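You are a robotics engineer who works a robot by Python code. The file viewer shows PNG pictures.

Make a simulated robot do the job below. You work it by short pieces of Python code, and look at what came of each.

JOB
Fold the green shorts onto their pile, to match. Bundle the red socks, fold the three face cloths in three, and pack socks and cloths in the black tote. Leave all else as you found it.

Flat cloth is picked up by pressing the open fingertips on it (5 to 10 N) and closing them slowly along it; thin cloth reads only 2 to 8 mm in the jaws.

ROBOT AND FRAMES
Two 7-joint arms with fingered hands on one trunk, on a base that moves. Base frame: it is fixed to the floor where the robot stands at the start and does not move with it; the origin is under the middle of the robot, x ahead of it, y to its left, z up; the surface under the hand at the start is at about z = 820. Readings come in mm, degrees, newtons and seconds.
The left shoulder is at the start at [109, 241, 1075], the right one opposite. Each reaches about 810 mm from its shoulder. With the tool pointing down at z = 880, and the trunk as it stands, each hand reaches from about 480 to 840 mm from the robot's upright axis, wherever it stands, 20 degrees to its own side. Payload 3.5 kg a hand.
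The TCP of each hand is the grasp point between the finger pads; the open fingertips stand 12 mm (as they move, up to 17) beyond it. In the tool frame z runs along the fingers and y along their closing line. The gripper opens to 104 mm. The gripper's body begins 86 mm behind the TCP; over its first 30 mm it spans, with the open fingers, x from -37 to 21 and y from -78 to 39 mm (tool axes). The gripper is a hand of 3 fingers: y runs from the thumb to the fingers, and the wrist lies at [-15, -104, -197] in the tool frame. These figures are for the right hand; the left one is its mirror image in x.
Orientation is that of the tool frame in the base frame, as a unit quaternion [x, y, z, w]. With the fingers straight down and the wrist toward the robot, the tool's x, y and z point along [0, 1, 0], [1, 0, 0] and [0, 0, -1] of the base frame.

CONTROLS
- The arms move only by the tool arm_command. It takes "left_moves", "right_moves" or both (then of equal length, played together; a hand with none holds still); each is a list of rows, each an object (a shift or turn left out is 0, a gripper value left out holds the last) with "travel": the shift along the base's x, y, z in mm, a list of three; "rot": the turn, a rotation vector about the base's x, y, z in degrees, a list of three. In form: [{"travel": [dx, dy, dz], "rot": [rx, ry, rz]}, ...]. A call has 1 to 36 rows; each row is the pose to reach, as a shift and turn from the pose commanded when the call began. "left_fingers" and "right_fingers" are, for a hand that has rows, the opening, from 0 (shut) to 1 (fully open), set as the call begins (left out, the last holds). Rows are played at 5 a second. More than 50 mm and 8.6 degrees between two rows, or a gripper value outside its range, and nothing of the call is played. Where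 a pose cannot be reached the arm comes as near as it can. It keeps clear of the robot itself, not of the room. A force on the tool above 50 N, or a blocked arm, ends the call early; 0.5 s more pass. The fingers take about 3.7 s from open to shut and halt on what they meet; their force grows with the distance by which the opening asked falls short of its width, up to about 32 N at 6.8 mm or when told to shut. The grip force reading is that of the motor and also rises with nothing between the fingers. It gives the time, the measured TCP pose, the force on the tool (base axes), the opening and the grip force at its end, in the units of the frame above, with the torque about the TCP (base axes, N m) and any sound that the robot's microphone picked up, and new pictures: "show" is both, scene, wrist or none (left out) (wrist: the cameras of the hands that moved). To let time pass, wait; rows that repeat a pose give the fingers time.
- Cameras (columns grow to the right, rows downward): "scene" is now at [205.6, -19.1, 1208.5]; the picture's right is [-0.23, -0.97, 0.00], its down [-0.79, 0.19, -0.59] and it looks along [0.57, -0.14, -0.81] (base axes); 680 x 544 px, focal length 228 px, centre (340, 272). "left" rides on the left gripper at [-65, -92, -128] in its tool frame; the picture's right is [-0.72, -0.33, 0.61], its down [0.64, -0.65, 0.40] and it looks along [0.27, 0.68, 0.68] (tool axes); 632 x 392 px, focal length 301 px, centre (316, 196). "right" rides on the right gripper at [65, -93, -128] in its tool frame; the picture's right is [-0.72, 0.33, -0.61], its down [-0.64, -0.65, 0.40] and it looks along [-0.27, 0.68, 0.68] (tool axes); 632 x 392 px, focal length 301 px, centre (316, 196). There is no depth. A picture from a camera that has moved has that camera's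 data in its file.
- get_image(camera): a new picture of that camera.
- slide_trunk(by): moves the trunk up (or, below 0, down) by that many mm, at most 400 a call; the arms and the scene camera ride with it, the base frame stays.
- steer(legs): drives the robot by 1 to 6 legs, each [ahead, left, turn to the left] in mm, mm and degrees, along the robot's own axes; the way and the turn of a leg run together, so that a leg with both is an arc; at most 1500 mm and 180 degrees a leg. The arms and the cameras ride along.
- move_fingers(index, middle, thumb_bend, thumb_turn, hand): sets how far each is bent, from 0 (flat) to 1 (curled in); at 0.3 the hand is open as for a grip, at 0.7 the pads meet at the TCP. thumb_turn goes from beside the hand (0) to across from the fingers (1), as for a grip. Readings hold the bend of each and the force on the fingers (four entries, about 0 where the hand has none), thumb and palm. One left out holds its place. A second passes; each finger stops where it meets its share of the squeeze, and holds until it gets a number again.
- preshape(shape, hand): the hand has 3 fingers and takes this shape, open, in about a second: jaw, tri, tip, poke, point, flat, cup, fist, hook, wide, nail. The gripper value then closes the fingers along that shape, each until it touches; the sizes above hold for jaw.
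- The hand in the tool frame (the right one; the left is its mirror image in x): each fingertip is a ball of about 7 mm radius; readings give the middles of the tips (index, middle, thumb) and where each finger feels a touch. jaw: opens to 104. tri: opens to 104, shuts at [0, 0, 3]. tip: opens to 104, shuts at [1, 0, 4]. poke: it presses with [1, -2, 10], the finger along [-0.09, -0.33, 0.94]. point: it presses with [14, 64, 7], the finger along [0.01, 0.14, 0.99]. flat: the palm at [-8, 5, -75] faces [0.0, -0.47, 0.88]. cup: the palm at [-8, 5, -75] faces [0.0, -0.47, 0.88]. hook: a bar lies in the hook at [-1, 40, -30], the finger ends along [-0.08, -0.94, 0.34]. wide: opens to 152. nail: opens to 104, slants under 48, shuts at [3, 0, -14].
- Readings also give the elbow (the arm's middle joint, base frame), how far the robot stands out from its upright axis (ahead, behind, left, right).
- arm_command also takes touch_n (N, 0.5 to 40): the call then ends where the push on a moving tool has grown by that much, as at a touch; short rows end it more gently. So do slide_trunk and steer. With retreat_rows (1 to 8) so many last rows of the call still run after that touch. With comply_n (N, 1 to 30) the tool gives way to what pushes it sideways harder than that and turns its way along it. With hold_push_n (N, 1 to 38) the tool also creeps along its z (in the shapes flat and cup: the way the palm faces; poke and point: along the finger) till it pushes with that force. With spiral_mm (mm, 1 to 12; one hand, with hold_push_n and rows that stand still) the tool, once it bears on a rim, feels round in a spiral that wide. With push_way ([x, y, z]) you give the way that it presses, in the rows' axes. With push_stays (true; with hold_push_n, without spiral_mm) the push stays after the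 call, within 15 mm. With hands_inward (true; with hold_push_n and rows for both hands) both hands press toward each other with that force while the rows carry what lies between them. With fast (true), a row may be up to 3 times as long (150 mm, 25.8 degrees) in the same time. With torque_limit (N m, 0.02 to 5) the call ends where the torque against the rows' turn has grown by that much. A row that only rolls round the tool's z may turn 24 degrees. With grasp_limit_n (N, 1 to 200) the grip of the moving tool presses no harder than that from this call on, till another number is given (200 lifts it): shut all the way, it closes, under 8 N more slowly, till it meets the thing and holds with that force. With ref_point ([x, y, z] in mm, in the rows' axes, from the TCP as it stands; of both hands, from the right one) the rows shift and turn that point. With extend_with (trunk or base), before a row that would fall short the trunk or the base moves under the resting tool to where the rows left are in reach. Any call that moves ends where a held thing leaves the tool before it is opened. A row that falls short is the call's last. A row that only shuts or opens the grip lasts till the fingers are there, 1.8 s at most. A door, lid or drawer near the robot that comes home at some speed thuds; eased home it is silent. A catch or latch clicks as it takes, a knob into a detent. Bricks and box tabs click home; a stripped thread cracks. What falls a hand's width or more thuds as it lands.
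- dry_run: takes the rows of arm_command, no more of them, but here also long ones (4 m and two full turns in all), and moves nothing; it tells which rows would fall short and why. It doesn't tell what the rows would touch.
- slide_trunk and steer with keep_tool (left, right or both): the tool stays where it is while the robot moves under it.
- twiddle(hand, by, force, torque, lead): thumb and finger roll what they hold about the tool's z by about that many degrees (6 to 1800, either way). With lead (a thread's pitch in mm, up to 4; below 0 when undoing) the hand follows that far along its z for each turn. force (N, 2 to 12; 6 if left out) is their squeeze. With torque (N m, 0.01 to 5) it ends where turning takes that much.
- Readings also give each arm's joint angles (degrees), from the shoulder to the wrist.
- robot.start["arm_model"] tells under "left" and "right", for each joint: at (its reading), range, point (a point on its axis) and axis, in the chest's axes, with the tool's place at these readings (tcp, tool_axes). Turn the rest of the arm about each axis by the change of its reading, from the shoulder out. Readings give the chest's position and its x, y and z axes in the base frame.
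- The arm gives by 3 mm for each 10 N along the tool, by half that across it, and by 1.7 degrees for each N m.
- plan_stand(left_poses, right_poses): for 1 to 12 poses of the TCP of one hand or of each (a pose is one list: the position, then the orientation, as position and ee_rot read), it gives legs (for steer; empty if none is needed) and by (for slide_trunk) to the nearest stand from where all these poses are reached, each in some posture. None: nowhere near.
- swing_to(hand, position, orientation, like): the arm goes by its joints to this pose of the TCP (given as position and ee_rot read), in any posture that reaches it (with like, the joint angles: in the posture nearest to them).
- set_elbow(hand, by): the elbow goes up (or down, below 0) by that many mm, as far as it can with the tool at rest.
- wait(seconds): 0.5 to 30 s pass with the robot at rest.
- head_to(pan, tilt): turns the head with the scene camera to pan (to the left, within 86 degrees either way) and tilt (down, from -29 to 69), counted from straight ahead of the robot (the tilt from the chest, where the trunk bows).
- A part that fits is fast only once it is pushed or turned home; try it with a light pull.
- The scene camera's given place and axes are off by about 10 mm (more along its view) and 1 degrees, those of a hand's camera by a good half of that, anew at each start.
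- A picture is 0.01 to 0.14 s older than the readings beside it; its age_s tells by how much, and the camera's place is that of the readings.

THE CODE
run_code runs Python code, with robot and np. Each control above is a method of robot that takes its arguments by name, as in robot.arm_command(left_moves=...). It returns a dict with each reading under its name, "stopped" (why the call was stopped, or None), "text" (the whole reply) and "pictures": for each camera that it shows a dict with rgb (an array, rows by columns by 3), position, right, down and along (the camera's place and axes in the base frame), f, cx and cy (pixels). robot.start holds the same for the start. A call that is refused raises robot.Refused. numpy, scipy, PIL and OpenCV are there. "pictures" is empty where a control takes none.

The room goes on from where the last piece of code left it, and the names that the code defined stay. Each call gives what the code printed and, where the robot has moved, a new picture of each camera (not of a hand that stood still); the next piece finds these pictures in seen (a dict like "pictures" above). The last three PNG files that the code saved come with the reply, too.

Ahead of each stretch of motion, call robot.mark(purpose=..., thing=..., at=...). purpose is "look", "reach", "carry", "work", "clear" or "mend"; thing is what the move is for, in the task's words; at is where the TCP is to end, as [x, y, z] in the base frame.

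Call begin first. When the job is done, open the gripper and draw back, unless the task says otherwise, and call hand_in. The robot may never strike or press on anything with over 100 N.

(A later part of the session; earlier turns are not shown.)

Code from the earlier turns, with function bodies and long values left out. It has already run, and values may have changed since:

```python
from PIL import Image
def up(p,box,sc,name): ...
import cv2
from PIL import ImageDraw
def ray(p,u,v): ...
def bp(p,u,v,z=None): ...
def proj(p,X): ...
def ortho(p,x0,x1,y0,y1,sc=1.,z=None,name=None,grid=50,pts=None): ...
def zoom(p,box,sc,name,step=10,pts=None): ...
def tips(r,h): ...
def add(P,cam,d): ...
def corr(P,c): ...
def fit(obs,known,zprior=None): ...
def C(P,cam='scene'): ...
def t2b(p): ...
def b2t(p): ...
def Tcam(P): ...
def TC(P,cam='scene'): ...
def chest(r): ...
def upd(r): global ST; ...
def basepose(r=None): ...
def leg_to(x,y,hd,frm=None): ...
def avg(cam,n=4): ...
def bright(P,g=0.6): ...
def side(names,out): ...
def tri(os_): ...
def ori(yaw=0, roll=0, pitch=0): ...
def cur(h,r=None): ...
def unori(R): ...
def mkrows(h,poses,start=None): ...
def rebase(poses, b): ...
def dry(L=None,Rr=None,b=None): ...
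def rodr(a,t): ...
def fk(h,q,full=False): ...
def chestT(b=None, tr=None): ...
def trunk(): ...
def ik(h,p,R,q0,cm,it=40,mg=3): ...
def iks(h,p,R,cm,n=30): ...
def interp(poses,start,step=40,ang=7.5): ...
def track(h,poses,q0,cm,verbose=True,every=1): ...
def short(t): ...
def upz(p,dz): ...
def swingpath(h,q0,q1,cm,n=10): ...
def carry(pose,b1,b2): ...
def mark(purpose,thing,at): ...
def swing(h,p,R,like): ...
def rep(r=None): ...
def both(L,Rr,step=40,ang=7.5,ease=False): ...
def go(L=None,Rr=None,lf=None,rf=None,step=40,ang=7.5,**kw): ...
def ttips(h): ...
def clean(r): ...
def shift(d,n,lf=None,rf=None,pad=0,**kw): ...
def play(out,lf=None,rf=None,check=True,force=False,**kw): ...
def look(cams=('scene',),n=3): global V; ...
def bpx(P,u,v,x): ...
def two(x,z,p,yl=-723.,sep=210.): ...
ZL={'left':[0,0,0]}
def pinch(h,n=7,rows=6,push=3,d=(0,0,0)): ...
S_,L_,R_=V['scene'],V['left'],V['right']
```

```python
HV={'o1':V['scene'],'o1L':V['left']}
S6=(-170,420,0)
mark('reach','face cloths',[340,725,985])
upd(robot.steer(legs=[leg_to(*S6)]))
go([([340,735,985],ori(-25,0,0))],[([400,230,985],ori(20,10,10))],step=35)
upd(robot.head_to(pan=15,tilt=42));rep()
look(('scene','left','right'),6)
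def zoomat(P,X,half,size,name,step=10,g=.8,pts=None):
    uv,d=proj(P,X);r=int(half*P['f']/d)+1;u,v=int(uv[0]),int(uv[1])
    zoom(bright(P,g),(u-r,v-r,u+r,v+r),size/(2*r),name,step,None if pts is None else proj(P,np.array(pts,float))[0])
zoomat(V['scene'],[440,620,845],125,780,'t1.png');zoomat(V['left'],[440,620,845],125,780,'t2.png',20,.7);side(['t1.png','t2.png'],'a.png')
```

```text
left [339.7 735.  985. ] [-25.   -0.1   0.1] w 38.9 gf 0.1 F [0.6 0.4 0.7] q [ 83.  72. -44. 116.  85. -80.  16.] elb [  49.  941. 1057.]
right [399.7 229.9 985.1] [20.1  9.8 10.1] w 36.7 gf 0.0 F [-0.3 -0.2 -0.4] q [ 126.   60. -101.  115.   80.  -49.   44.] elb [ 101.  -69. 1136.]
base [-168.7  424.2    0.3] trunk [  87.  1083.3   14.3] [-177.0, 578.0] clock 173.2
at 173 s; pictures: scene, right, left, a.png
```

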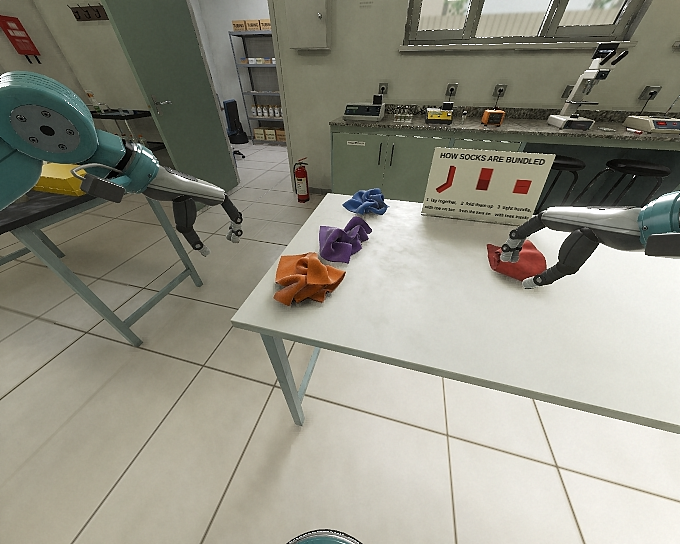

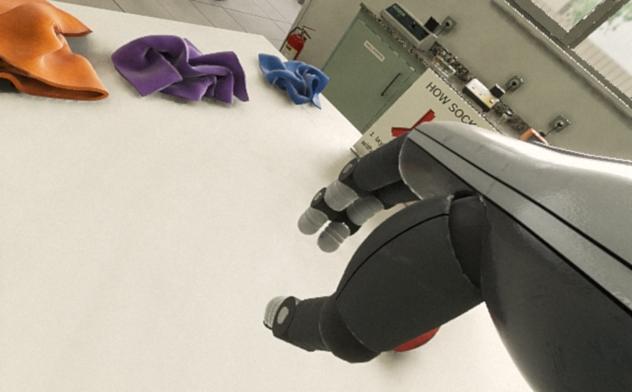

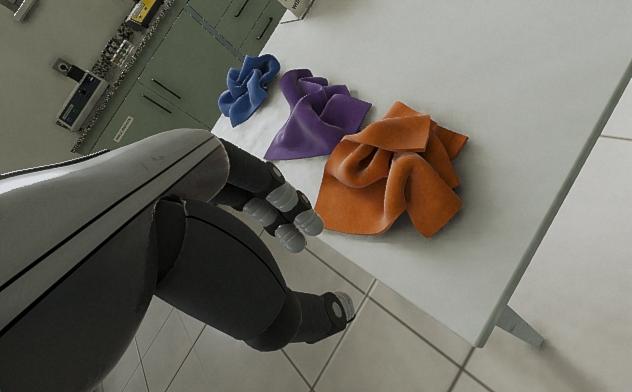

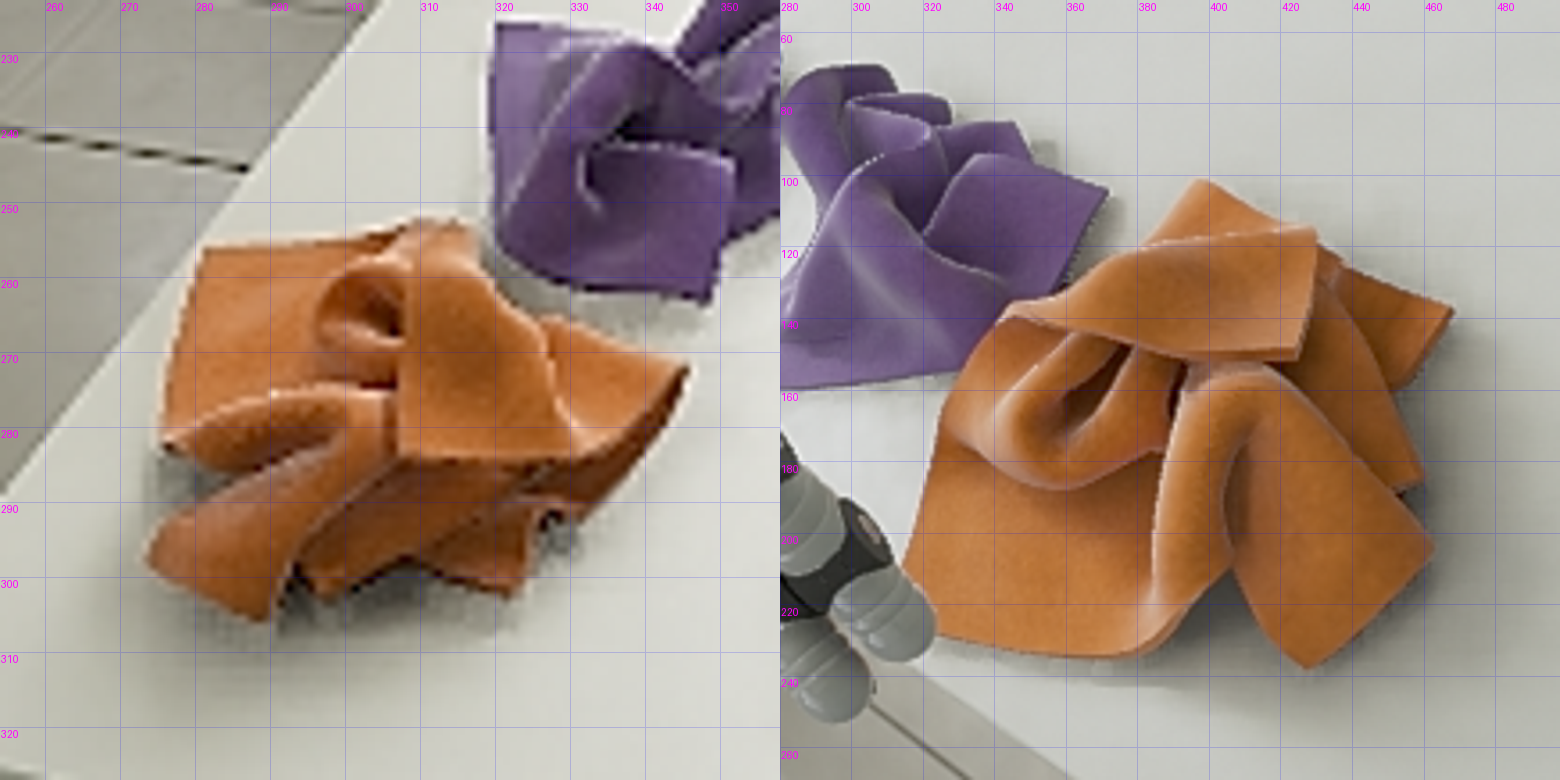

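```python
S_,L_,R_=V['scene'],V['left'],V['right']
HV['o2']=S_;HV['o2L']=L_;HV['o2R']=R_
C1,e=tri([(S_,(307.2,284)),(L_,(424.5,151.5)),(HV['o1'],(140,317.3))]);print('C1',C1,e)
print('C2',tri([(S_,(281,256)),(HV['o1'],(137,276))]))
print('C3',tri([(S_,(322.3,302.5)),(L_,(468,138)),(HV['o1'],(165,338))]))
print('C4?',tri([(S_,(289.5,306)),(L_,(462.5,204))]),tri([(S_,(273.5,297)),(L_,(428,237.5))]),tri([(S_,(297,303)),(L_,(459.5,185.5))]))
print('fold tip',tri([(S_,(346,272)),(L_,(398,101.5)),(HV['o1'],(209,291.5))]))
def curve3(Pa,pa,Pb,pb):
    # 3D points of the polyline pa (picture a) that lies on the polyline pb in picture b
    pb=np.array(pb,float);dense=np.vstack([np.linspace(pb[i],pb[i+1],40) for i in range(len(pb)-1)]);out=[]
    for uv in pa:
        d=ray(Pa,*uv);t=np.arange(60,1200,.5);X=np.array(Pa['position'])+t[:,None]*d;q,dd=proj(Pb,X)
        D=np.linalg.norm(q[:,None]-dense[None],axis=2).min(1);D[dd<20]=1e9;i=D.argmin();out.append(np.r_[X[i],D[i]])
    return np.array(out)
print(curve3(L_,[(410,151.5),(395,151),(380,148),(360,142.5)],S_,[(307.2,284),(307.5,275),(308,266),(308.2,259)]))
print(curve3(L_,[(426,140),(428,128),(429.5,116)],S_,[(307.2,284),(315,284.7),(325,284.7),(333,283.5),(340,278)]))
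zoomat(L_,C1,50,500,'t1.png',10,.6,[C1]);zoomat(S_,C1,50,500,'t2.png',10,.7,[C1]);zoomat(HV['o1'],C1,50,500,'t3.png',10,.7,[C1]);side(['t1.png','t2.png','t3.png'],'a.png')
```

```text
C1 [401.1 602.6 856.3] [0.5409004041713686, 2.631134031400354, 1.1493801200808624]
C2 (array([526.6, 732.8, 821.2]), [0.26951251148487626, 0.34030164664861534])
C3 (array([383.9, 561.9, 823.2]), [0.4482804152182347, 2.0695819926579184, 0.6735031727599095])
C4? (array([355.2, 631.4, 820.7]), [1.236819089428752, 2.8468577970375146]) (array([367.8, 677.1, 824. ]), [1.462590898761571, 3.407262992834978]) (array([364.4, 616. , 825.9]), [0.9688957094653161, 2.1920478731653015])
fold tip (array([492.9, 532.4, 831. ]), [0.2751276900481928, 1.8500694001068407, 0.8266578431312752])
[[415.1 606.7 854.2   0.1]
 [430.6 611.8 857.3   0.1]
 [445.3 615.9 864.6   0.1]
 [464.5 620.8 877.1   0.1]]
[[403.2 591.1 856.7   0.1]
 [412.8 574.1 850.9   0. ]
 [420.6 558.5 849.    0.1]]
at 173 s; pictures: a.png
```

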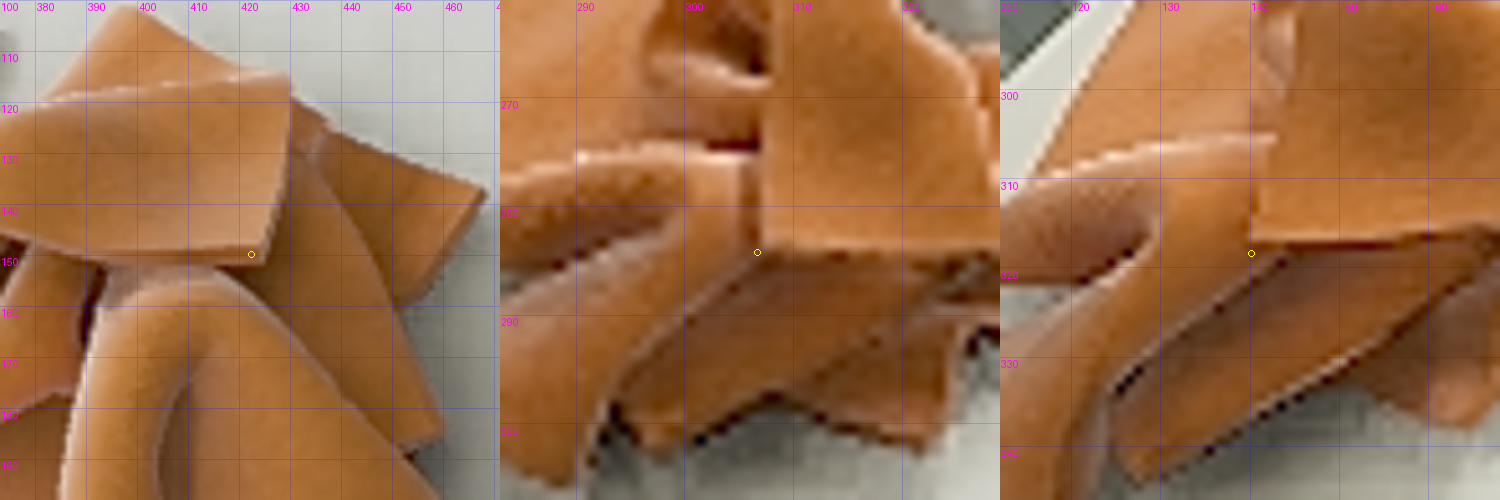

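```python
def planeview(P,O,eu,ev,u0,u1,v0,v1,sc,name,grid=20,g=.7):
    W=int((u1-u0)*sc);H=int((v1-v0)*sc)
    us=u0+(np.arange(W)+.5)/sc;vs=v0+(np.arange(H)+.5)/sc
    X=np.array(O,float)+us[None,:,None]*np.array(eu,float)+vs[:,None,None]*np.array(ev,float)
    uv,d=proj(P,X);uv[d<=1]=-10
    im=cv2.remap(bright(P,g)['rgb'].astype(np.uint8),uv[...,0].astype(np.float32)-.5,uv[...,1].astype(np.float32)-.5,cv2.INTER_CUBIC)
    I=Image.fromarray(im).convert('RGBA');ov=Image.new('RGBA',I.size,(0,0,0,0));D=ImageDraw.Draw(ov)
    for u in range(int(np.ceil(u0/grid)*grid),int(u1)+1,grid):
        D.line([((u-u0)*sc,0),((u-u0)*sc,H)],fill=(0,0,255,60));D.text(((u-u0)*sc+2,2),str(u),fill=(255,0,255,255))
    for v in range(int(np.ceil(v0/grid)*grid),int(v1)+1,grid):
        D.line([(0,(v-v0)*sc),(W,(v-v0)*sc)],fill=(0,0,255,60));D.text((2,(v-v0)*sc+1),str(v),fill=(255,0,255,255))
    Image.alpha_composite(I,ov).convert('RGB').save(name)
for h,n in (('left','t1.png'),('right','t2.png')):
    p,R=cur(h);A=R.as_matrix();print(h,A.T@(S_['position']-p))
    planeview(S_,p,A[:,1],A[:,2],-170,70,-240,30,3,n)
side(['t1.png','t2.png'],'a.png')
```

```text
left [-390.  -129.5 -230.6]
right [ 353.5 -205.8 -214.6]
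at 173 s; pictures: a.png
```

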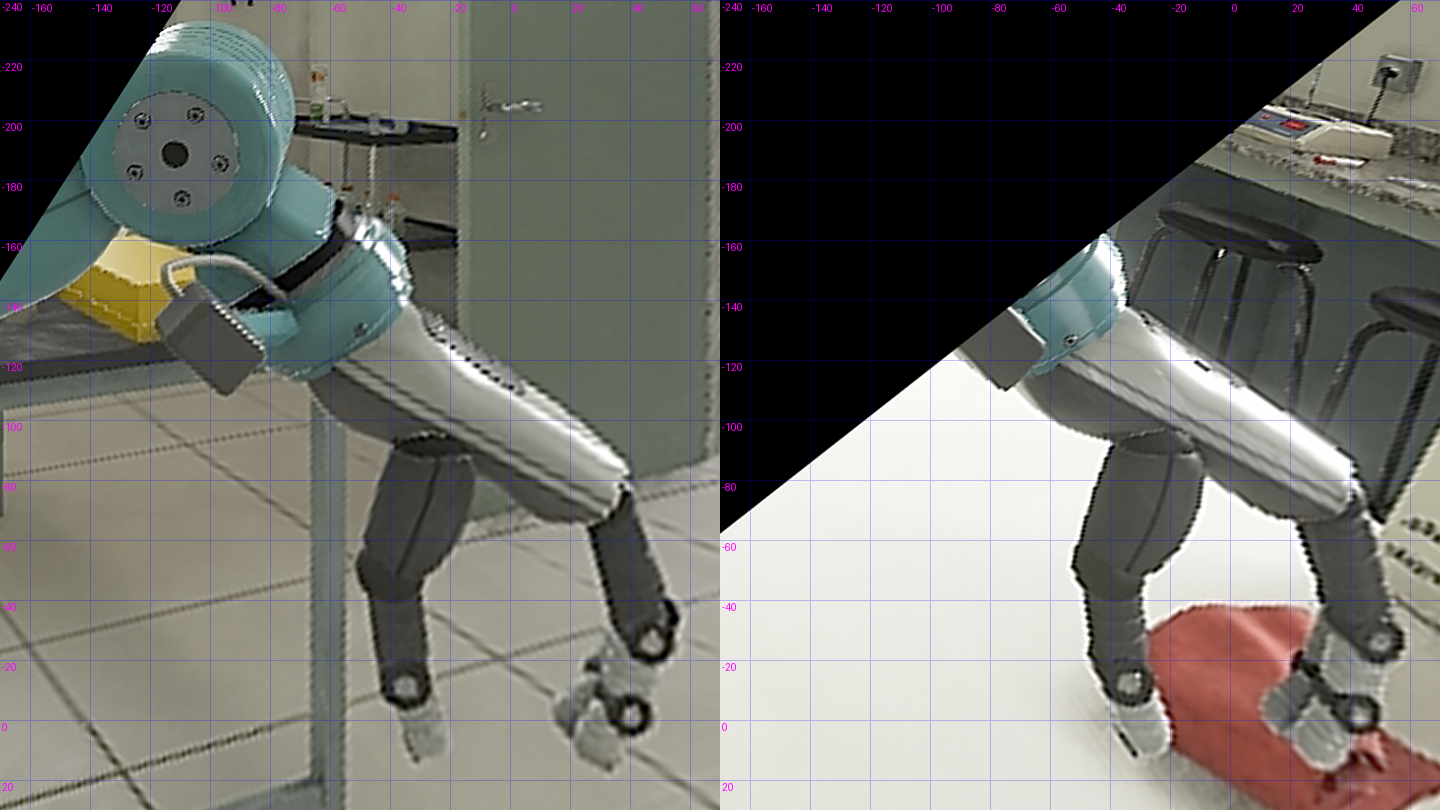

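```python
def dirv(az,el=0): return np.array([np.cos(np.radians(az))*np.cos(np.radians(el)),np.sin(np.radians(az))*np.cos(np.radians(el)),np.sin(np.radians(el))])
G=np.array([425.6,592,864.]);d=dirv(-25);Rg=ori(-25,0,55)
mark('reach','face cloths',G)
go([(G-d*95+[0,0,30],ori(-25,0,45)),(G-d*48,Rg)],None,lf=.25,step=[30,18],ang=7);rep()
look(('scene','left'),4)
print(ttips('left'))
print('C1',tri([(V['scene'],(307.2,284)),(L_,(424.5,151.5))]))
zoom(bright(V['left'],.6),(200,130,480,392),3.4,'a.png',20,proj(V['left'],np.array([[402,603,856],G,G-d*9+[0,0,-18]]))[0])
```

```text
left [382.5 612.5 863.8] [-25.2   0.5  54.9] w 24.1 gf 0.0 F [ 1.7  0.8 -0.1] q [ 33.  64. -49. 126. -52. -29. 107.] elb [  3. 923. 941.]
right [399.8 229.9 985.1] [20.1  9.6 10.1] w 36.7 gf 0.1 F [-0.5 -0.2 -0.6] q [ 126.   61. -101.  115.   80.  -50.   44.] elb [ 101.  -70. 1135.]
base [-168.7  424.2    0.3] trunk [  87.8 1081.7   14.4] [-177.0, 578.0] clock 175.7
[[393.2 600.4 877.5]
 [400.3 616.9 879. ]
 [374.  616.5 844.6]]
C1 (array([401.3, 601.9, 854.1]), [0.7072676778771829, 1.5481780162570475])
at 176 s; pictures: scene, left, a.png
```

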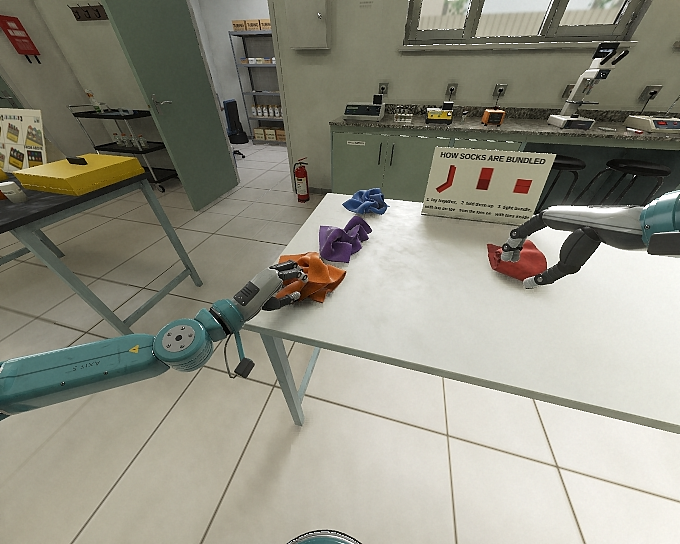

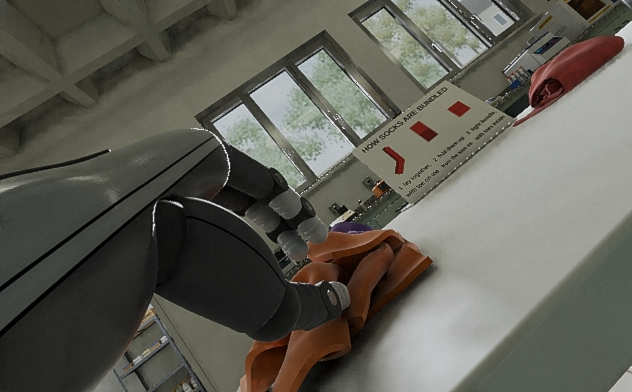

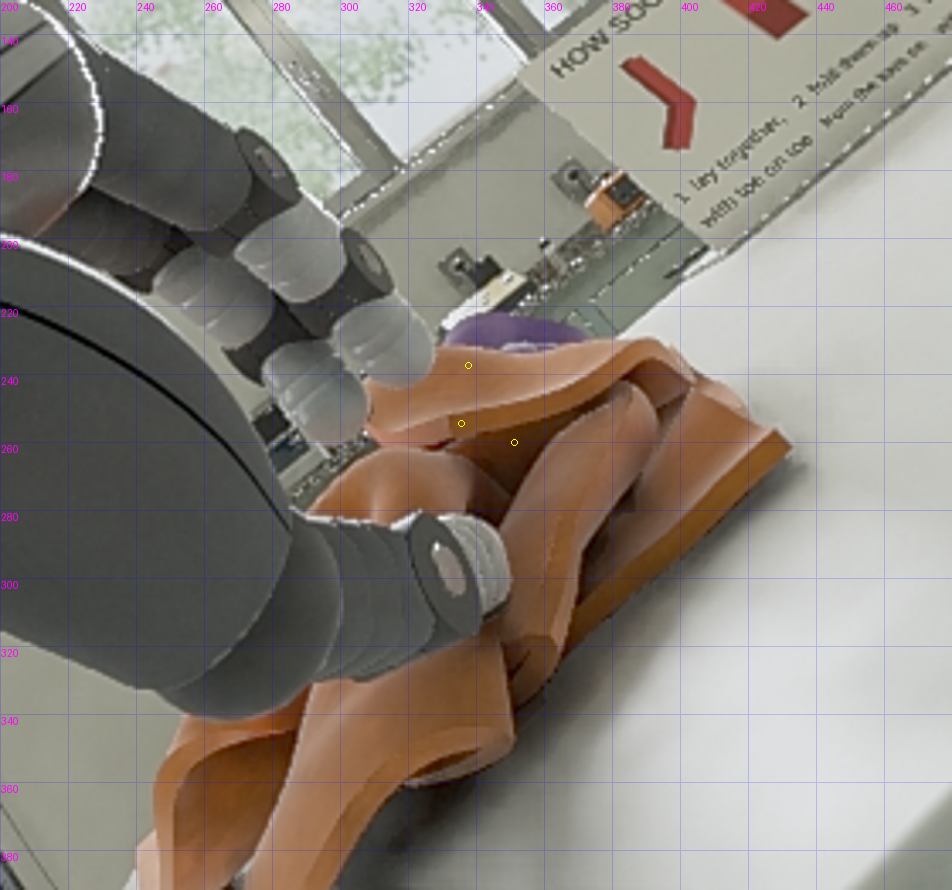

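```python
go([(G+[0,0,1.5],Rg)],None,step=10)
look(('left',),2);zoom(bright(V['left'],.6),(240,180,440,360),3.5,'t1.png',0)
shift(ZL,6,lf=0);rep()
look(('left',),2);zoom(bright(V['left'],.6),(240,180,440,360),3.5,'t2.png',0);side(['t1.png','t2.png'],'a.png')
mark('work','face cloths',[420,540,1000])
go([([432,585,920],ori(-25,0,48)),([440,545,1010],ori(-15,0,35))],None,step=[14,22]);rep()
```

```text
left [425.  592.  865.7] [-24.9  -0.2  55.1] w 0.0 gf 31.7 F [ 2.2  0.  -0.3] q [ 41.  57. -52. 118. -44. -26. 100.] elb [ 37. 900. 920.]
right [399.6 230.  985.1] [20.1  9.8 10.1] w 36.7 gf 0.1 F [-0.3 -0.3 -0.1] q [ 126.   61. -101.  115.   80.  -50.   44.] elb [ 101.  -70. 1135.]
base [-168.7  424.2    0.3] trunk [  87.7 1081.7   14.4] [-177.0, 578.0] clock 183.3
left [ 439.7  545.4 1010.2] [-15.1   0.2  34.9] w 0.0 gf 3.2 F [ 1.4  0.4 -0.6] q [ 92.  48. -69. 125.  27. -68.  65.] elb [ 158.  865. 1042.]
right [399.6 230.3 985.1] [20.1  9.6 10.1] w 36.7 gf 0.2 F [-0.4 -0.3 -0.2] q [ 126.   60. -101.  115.   80.  -50.   44.] elb [ 101.  -70. 1136.]
base [-168.7  424.2    0.3] trunk [  87.4 1082.6   14.3] [-177.0, 578.0] clock 185.9
at 186 s; pictures: scene, left, a.png
```

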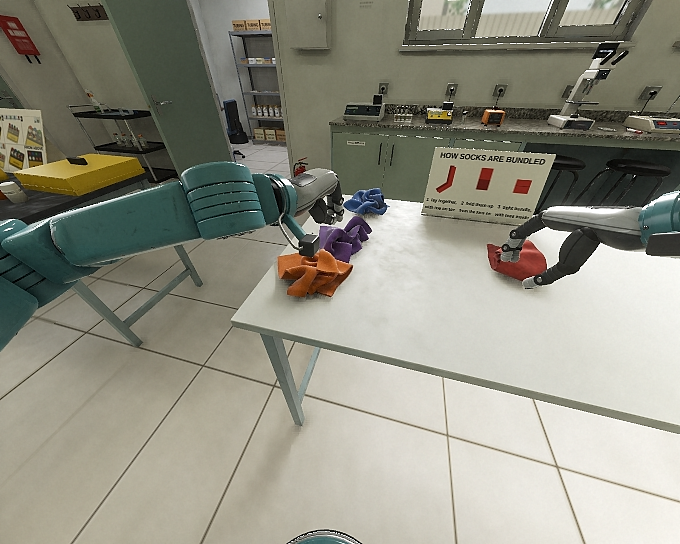

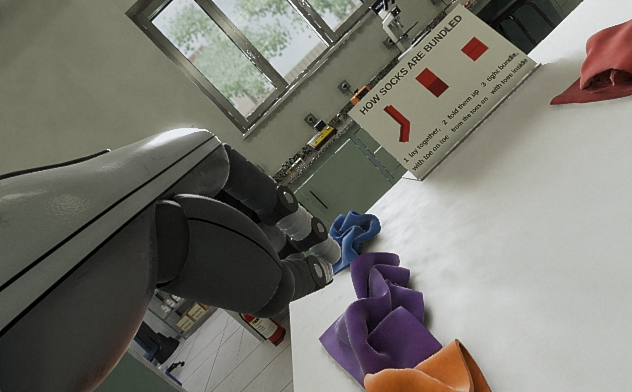

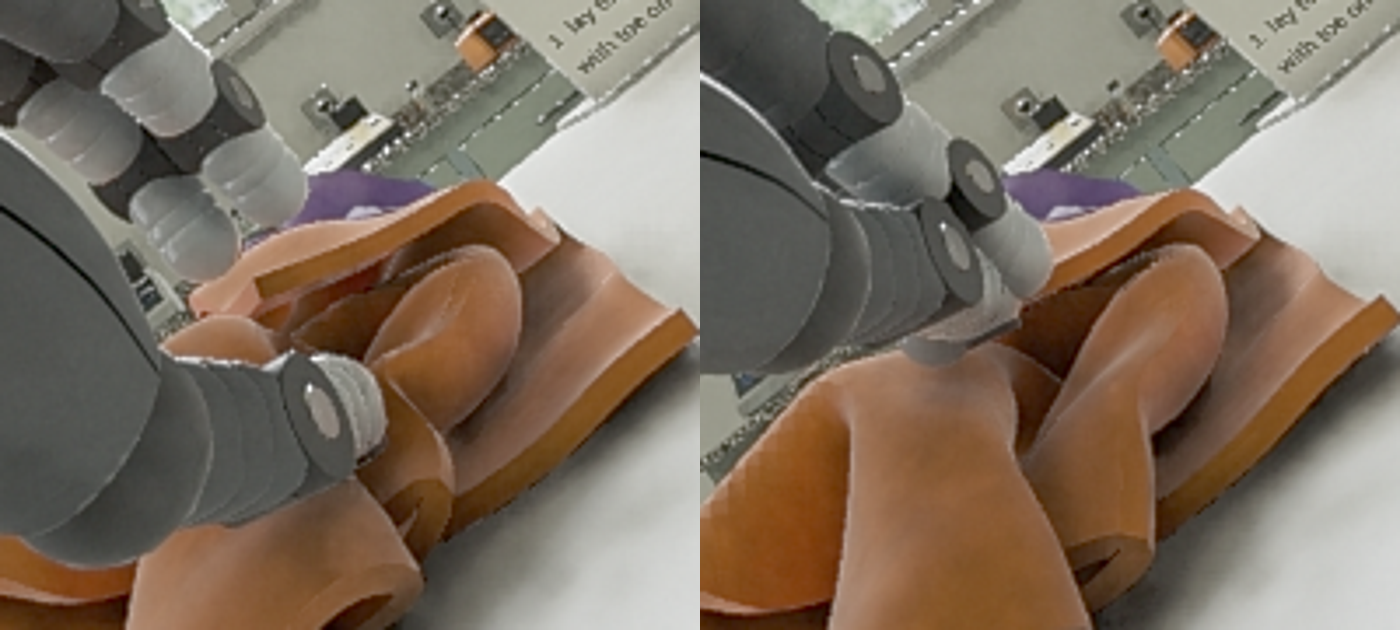

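```python
look(('scene','left','right'),6)
S_,L_,R_=V['scene'],V['left'],V['right']
zoomat(S_,[460,610,845],125,760,'t1.png');zoom(bright(R_,.8),(0,0,140,130),5.8,'t2.png',10);side(['t1.png','t2.png'],'a.png')
```

```text
at 186 s; pictures: a.png
```

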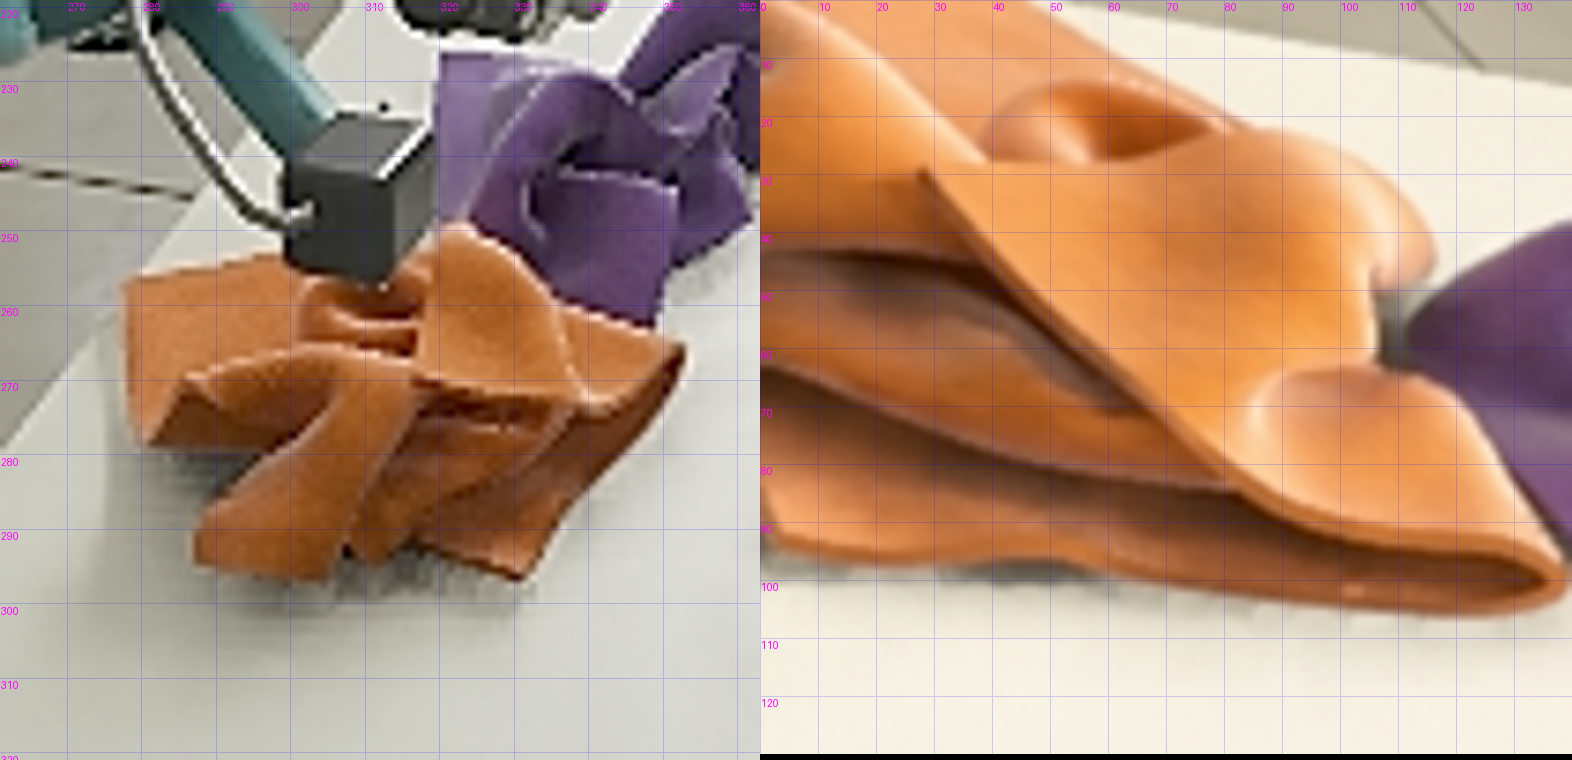

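```python
print('C1',tri([(S_,(317,269)),(R_,(28,29))]))
print('C3',bp(S_,331,297,823),'C2',bp(S_,277.6,257,823))
ortho(S_,340,600,490,780,3,z=825,name='t1.png',grid=20)
ortho(R_,340,600,490,780,3,z=825,name='t2.png',grid=20);side(['t1.png','t2.png'],'a.png')
```

```text
C1 (array([436.3, 588.9, 873.9]), [0.4368779009365291, 1.007592581484693])
C3 [406.5 547.5 823. ] C2 [515.9 737.6 823. ]
at 186 s; pictures: a.png
```

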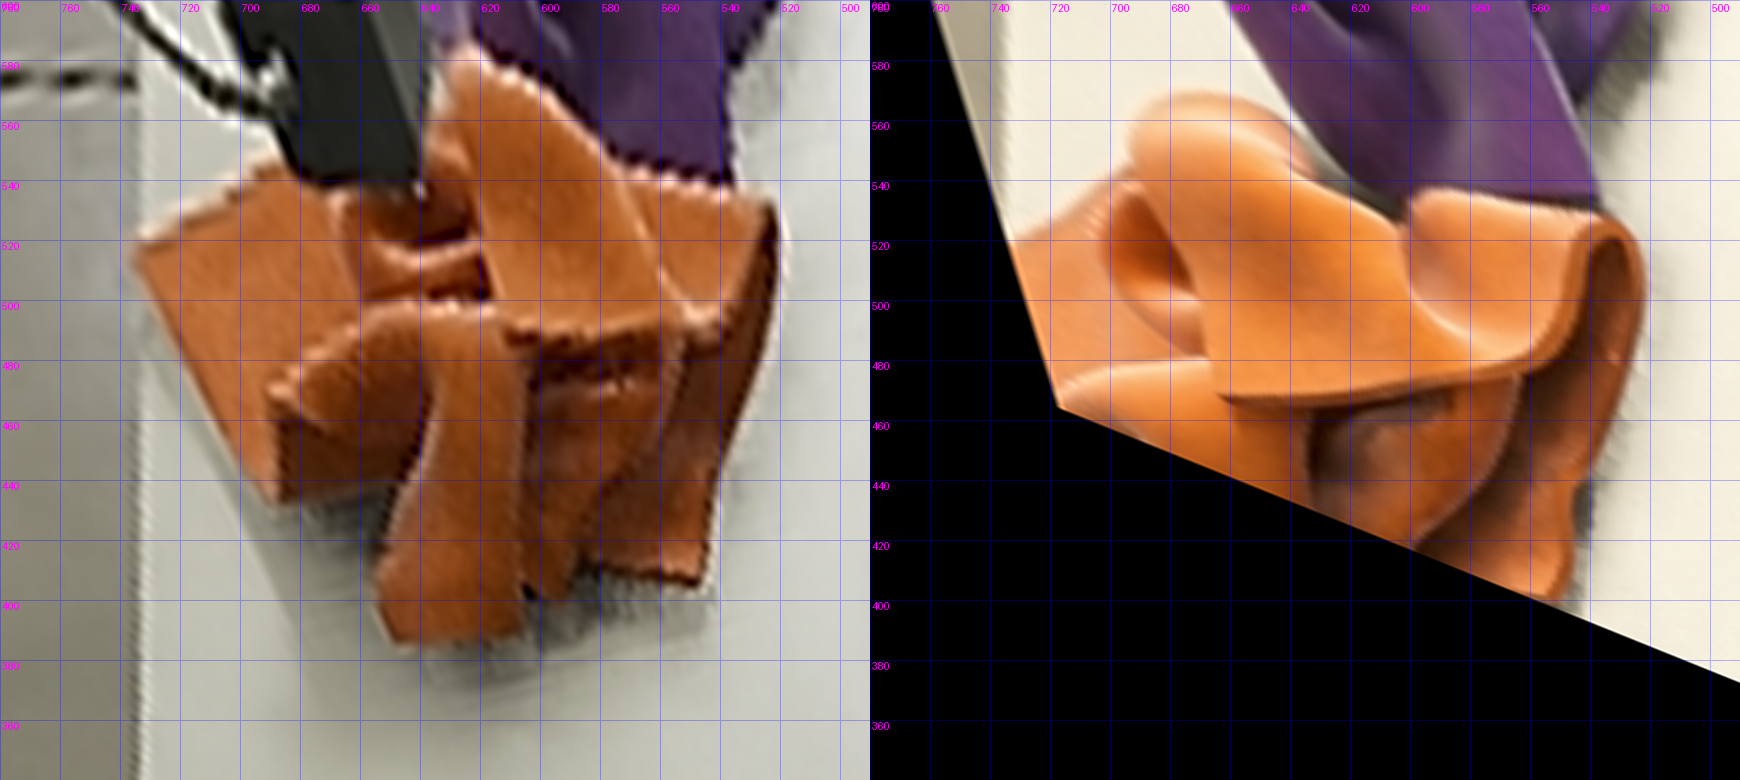

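```python
print(curve3(R_,[(28,29),(40,42),(50,52),(62,64),(75,76)],S_,[(316.5,269),(322,270.5),(330,271.8),(338,272.5),(343,274)]))
print('edge1',curve3(R_,[(40,28),(55,28),(70,25)],S_,[(316.5,269),(317.5,262),(318,255),(319,251)]))
print('lower crest',curve3(R_,[(20,45),(32,47),(45,55),(55,66)],S_,[(316,276),(322,276),(328,276.5),(333,276.5)]))
print('left fold edge',curve3(R_,[(5,43),(20,43),(35,45)],S_,[(307,292),(311,283),(315,275),(317,270)]))
zoom(bright(S_,.55),(300,255,350,300),16,'t1.png',5);zoom(bright(R_,.7),(0,15,90,96),8.9,'t2.png',10);side(['t1.png','t2.png'],'a.png')
```

```text
[[433.  582.3 877.2   0. ]
 [436.6 569.  873.1   0. ]
 [438.9 555.8 871.7   0. ]
 [440.4 537.7 871.8   0. ]
 [449.2 531.3 862.5   0. ]]
edge1 [[447.8 593.6 872.4   0.1]
 [462.6 597.1 871.9   0. ]
 [478.7 601.5 874.6   0.1]]
lower crest [[415.5 555.5 877.7   0. ]
 [441.7 595.1 848.6   0.3]
 [455.9 600.8 835.3   0.4]
 [451.8 572.3 842.8   0. ]]
left fold edge [[420.9 597.7 849.5   0.1]
 [432.5 596.9 851.1   0.1]
 [445.6 598.2 849.    0. ]]
at 186 s; pictures: a.png
```

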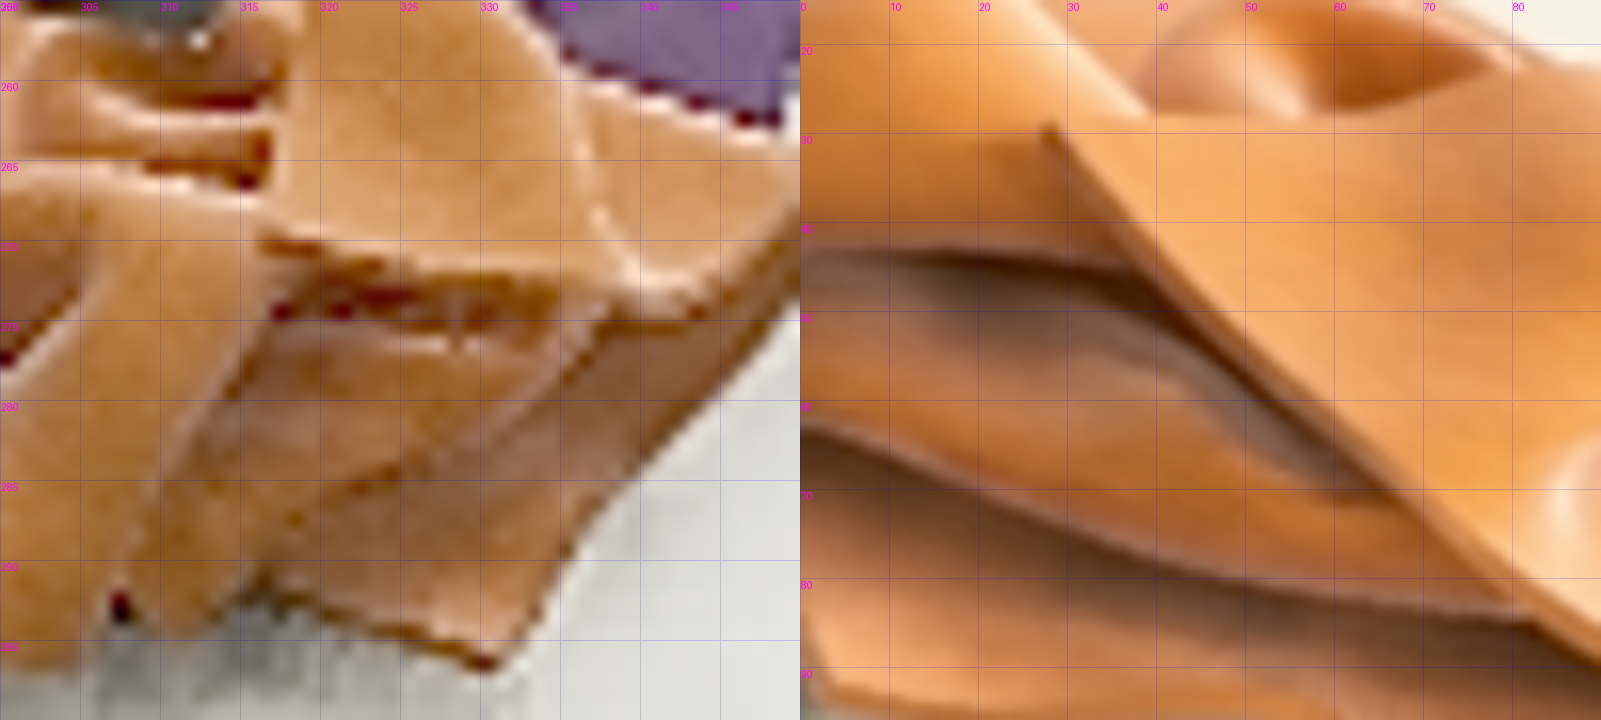

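```python
G=np.array([461,573,875.5]);d=dirv(-4);Rg=ori(-4,0,55)
mark('mend','face cloths',G)
go([(G-d*62+[0,0,40],ori(-6,0,50)),(G-d*48+[0,0,1],Rg),(G,Rg)],None,lf=.25,step=[30,16,10],ang=7);rep()
look(('left','right','scene'),2);zoom(bright(V['left'],.6),(240,180,440,360),3.8,'t1.png',0);zoom(bright(V['right'],.8),(0,0,140,120),5.7,'t2.png',0);side(['t1.png','t2.png'],'a.png')
```

```text
left [462.  572.4 875.5] [-4.1 -0.  55.1] w 25.2 gf 0.1 F [ 1.7  1.2 -0.1] q [ 65.  45. -78. 116. -36. -65.  94.] elb [121. 854. 934.]
right [399.8 229.9 985. ] [20.1  9.6 10.1] w 36.7 gf 0.1 F [-0.6 -0.1 -0.4] q [ 126.   60. -101.  115.   80.  -50.   44.] elb [ 101.  -70. 1136.]
base [-168.6  424.2    0.3] trunk [  87.4 1082.7   14.3] [-177.0, 578.0] clock 188.7
at 189 s; pictures: scene, left, a.png
```

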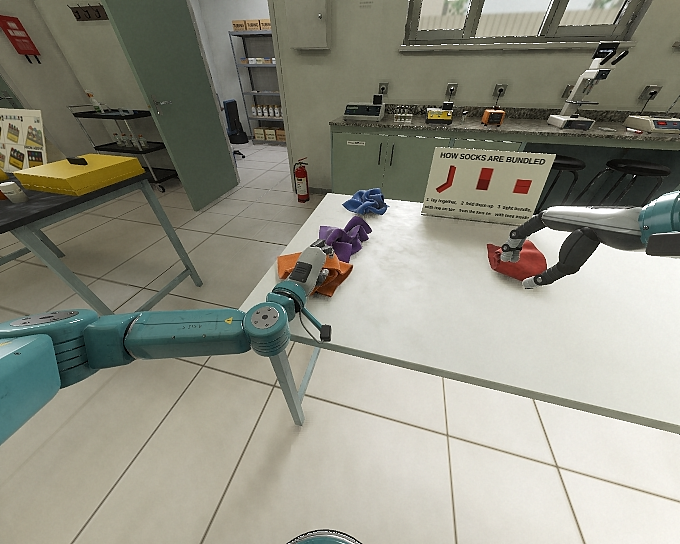

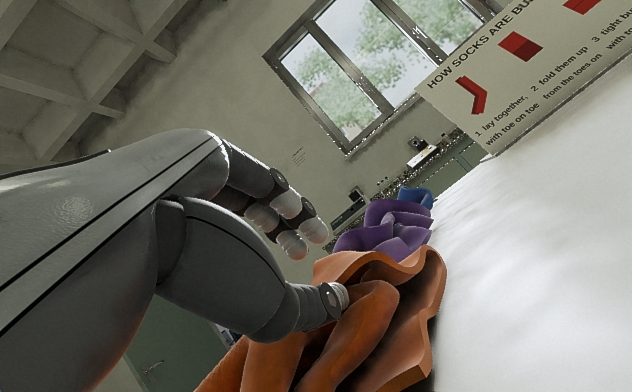

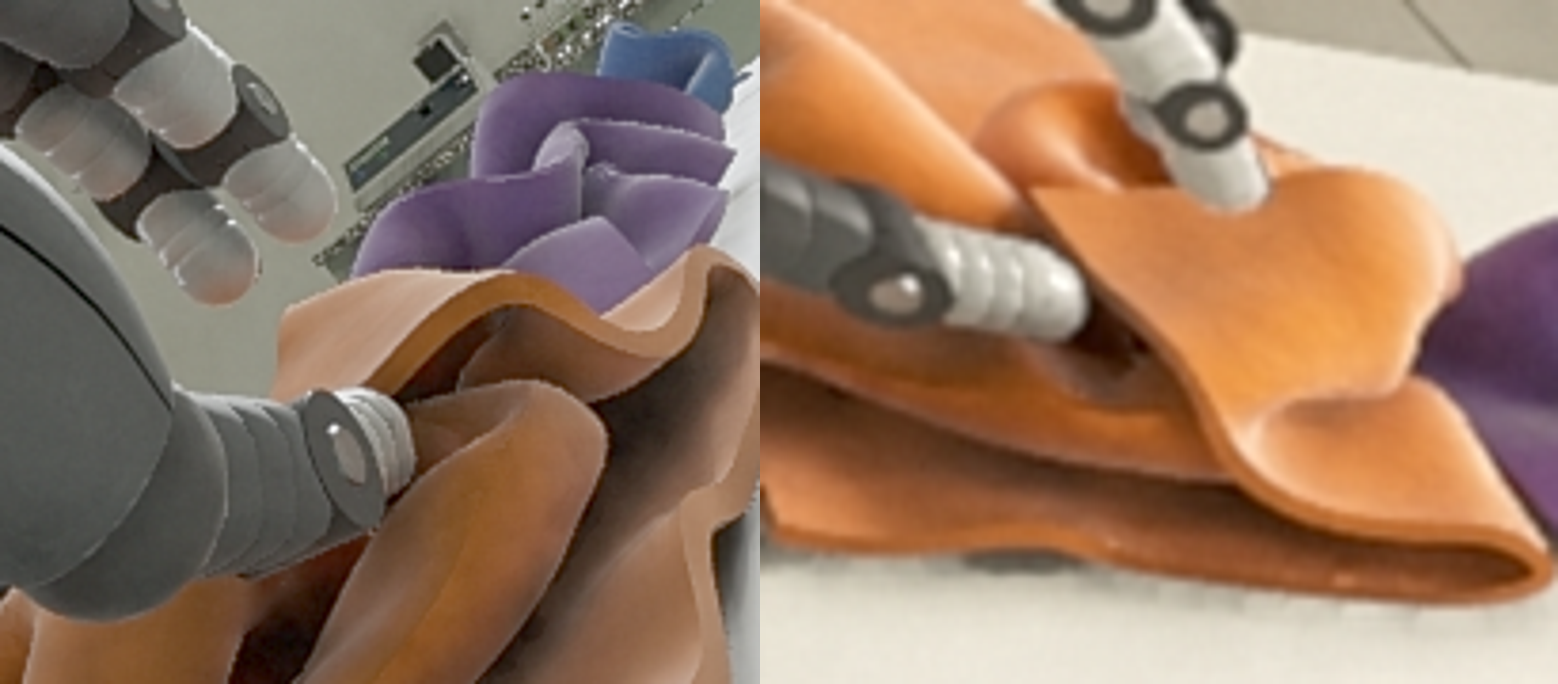

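```python
look(('left','right','scene'),6);S_,L_,R_=V['scene'],V['left'],V['right']
TL=ttips('left');print(TL)
zoom(bright(R_,.8),(0,0,140,120),6,'t2.png',10,proj(R_,TL)[0])
zoom(bright(L_,.55),(270,200,420,330),5.5,'t1.png',10,proj(L_,TL)[0]);side(['t1.png','t2.png'],'a.png')
TR=ttips('right')
zoom(bright(R_,.8),(240,170,390,350),4,'t1.png',10,proj(R_,TR)[0]);zoom(bright(S_,.7),(295,235,360,300),11,'t2.png',5,proj(S_,TL)[0]);side(['t1.png','t2.png'],'b.png')
```

```text
[[477.  565.2 889.4]
 [477.8 582.7 888.9]
 [452.6 574.  856.2]]
at 189 s; pictures: a.png, b.png
```

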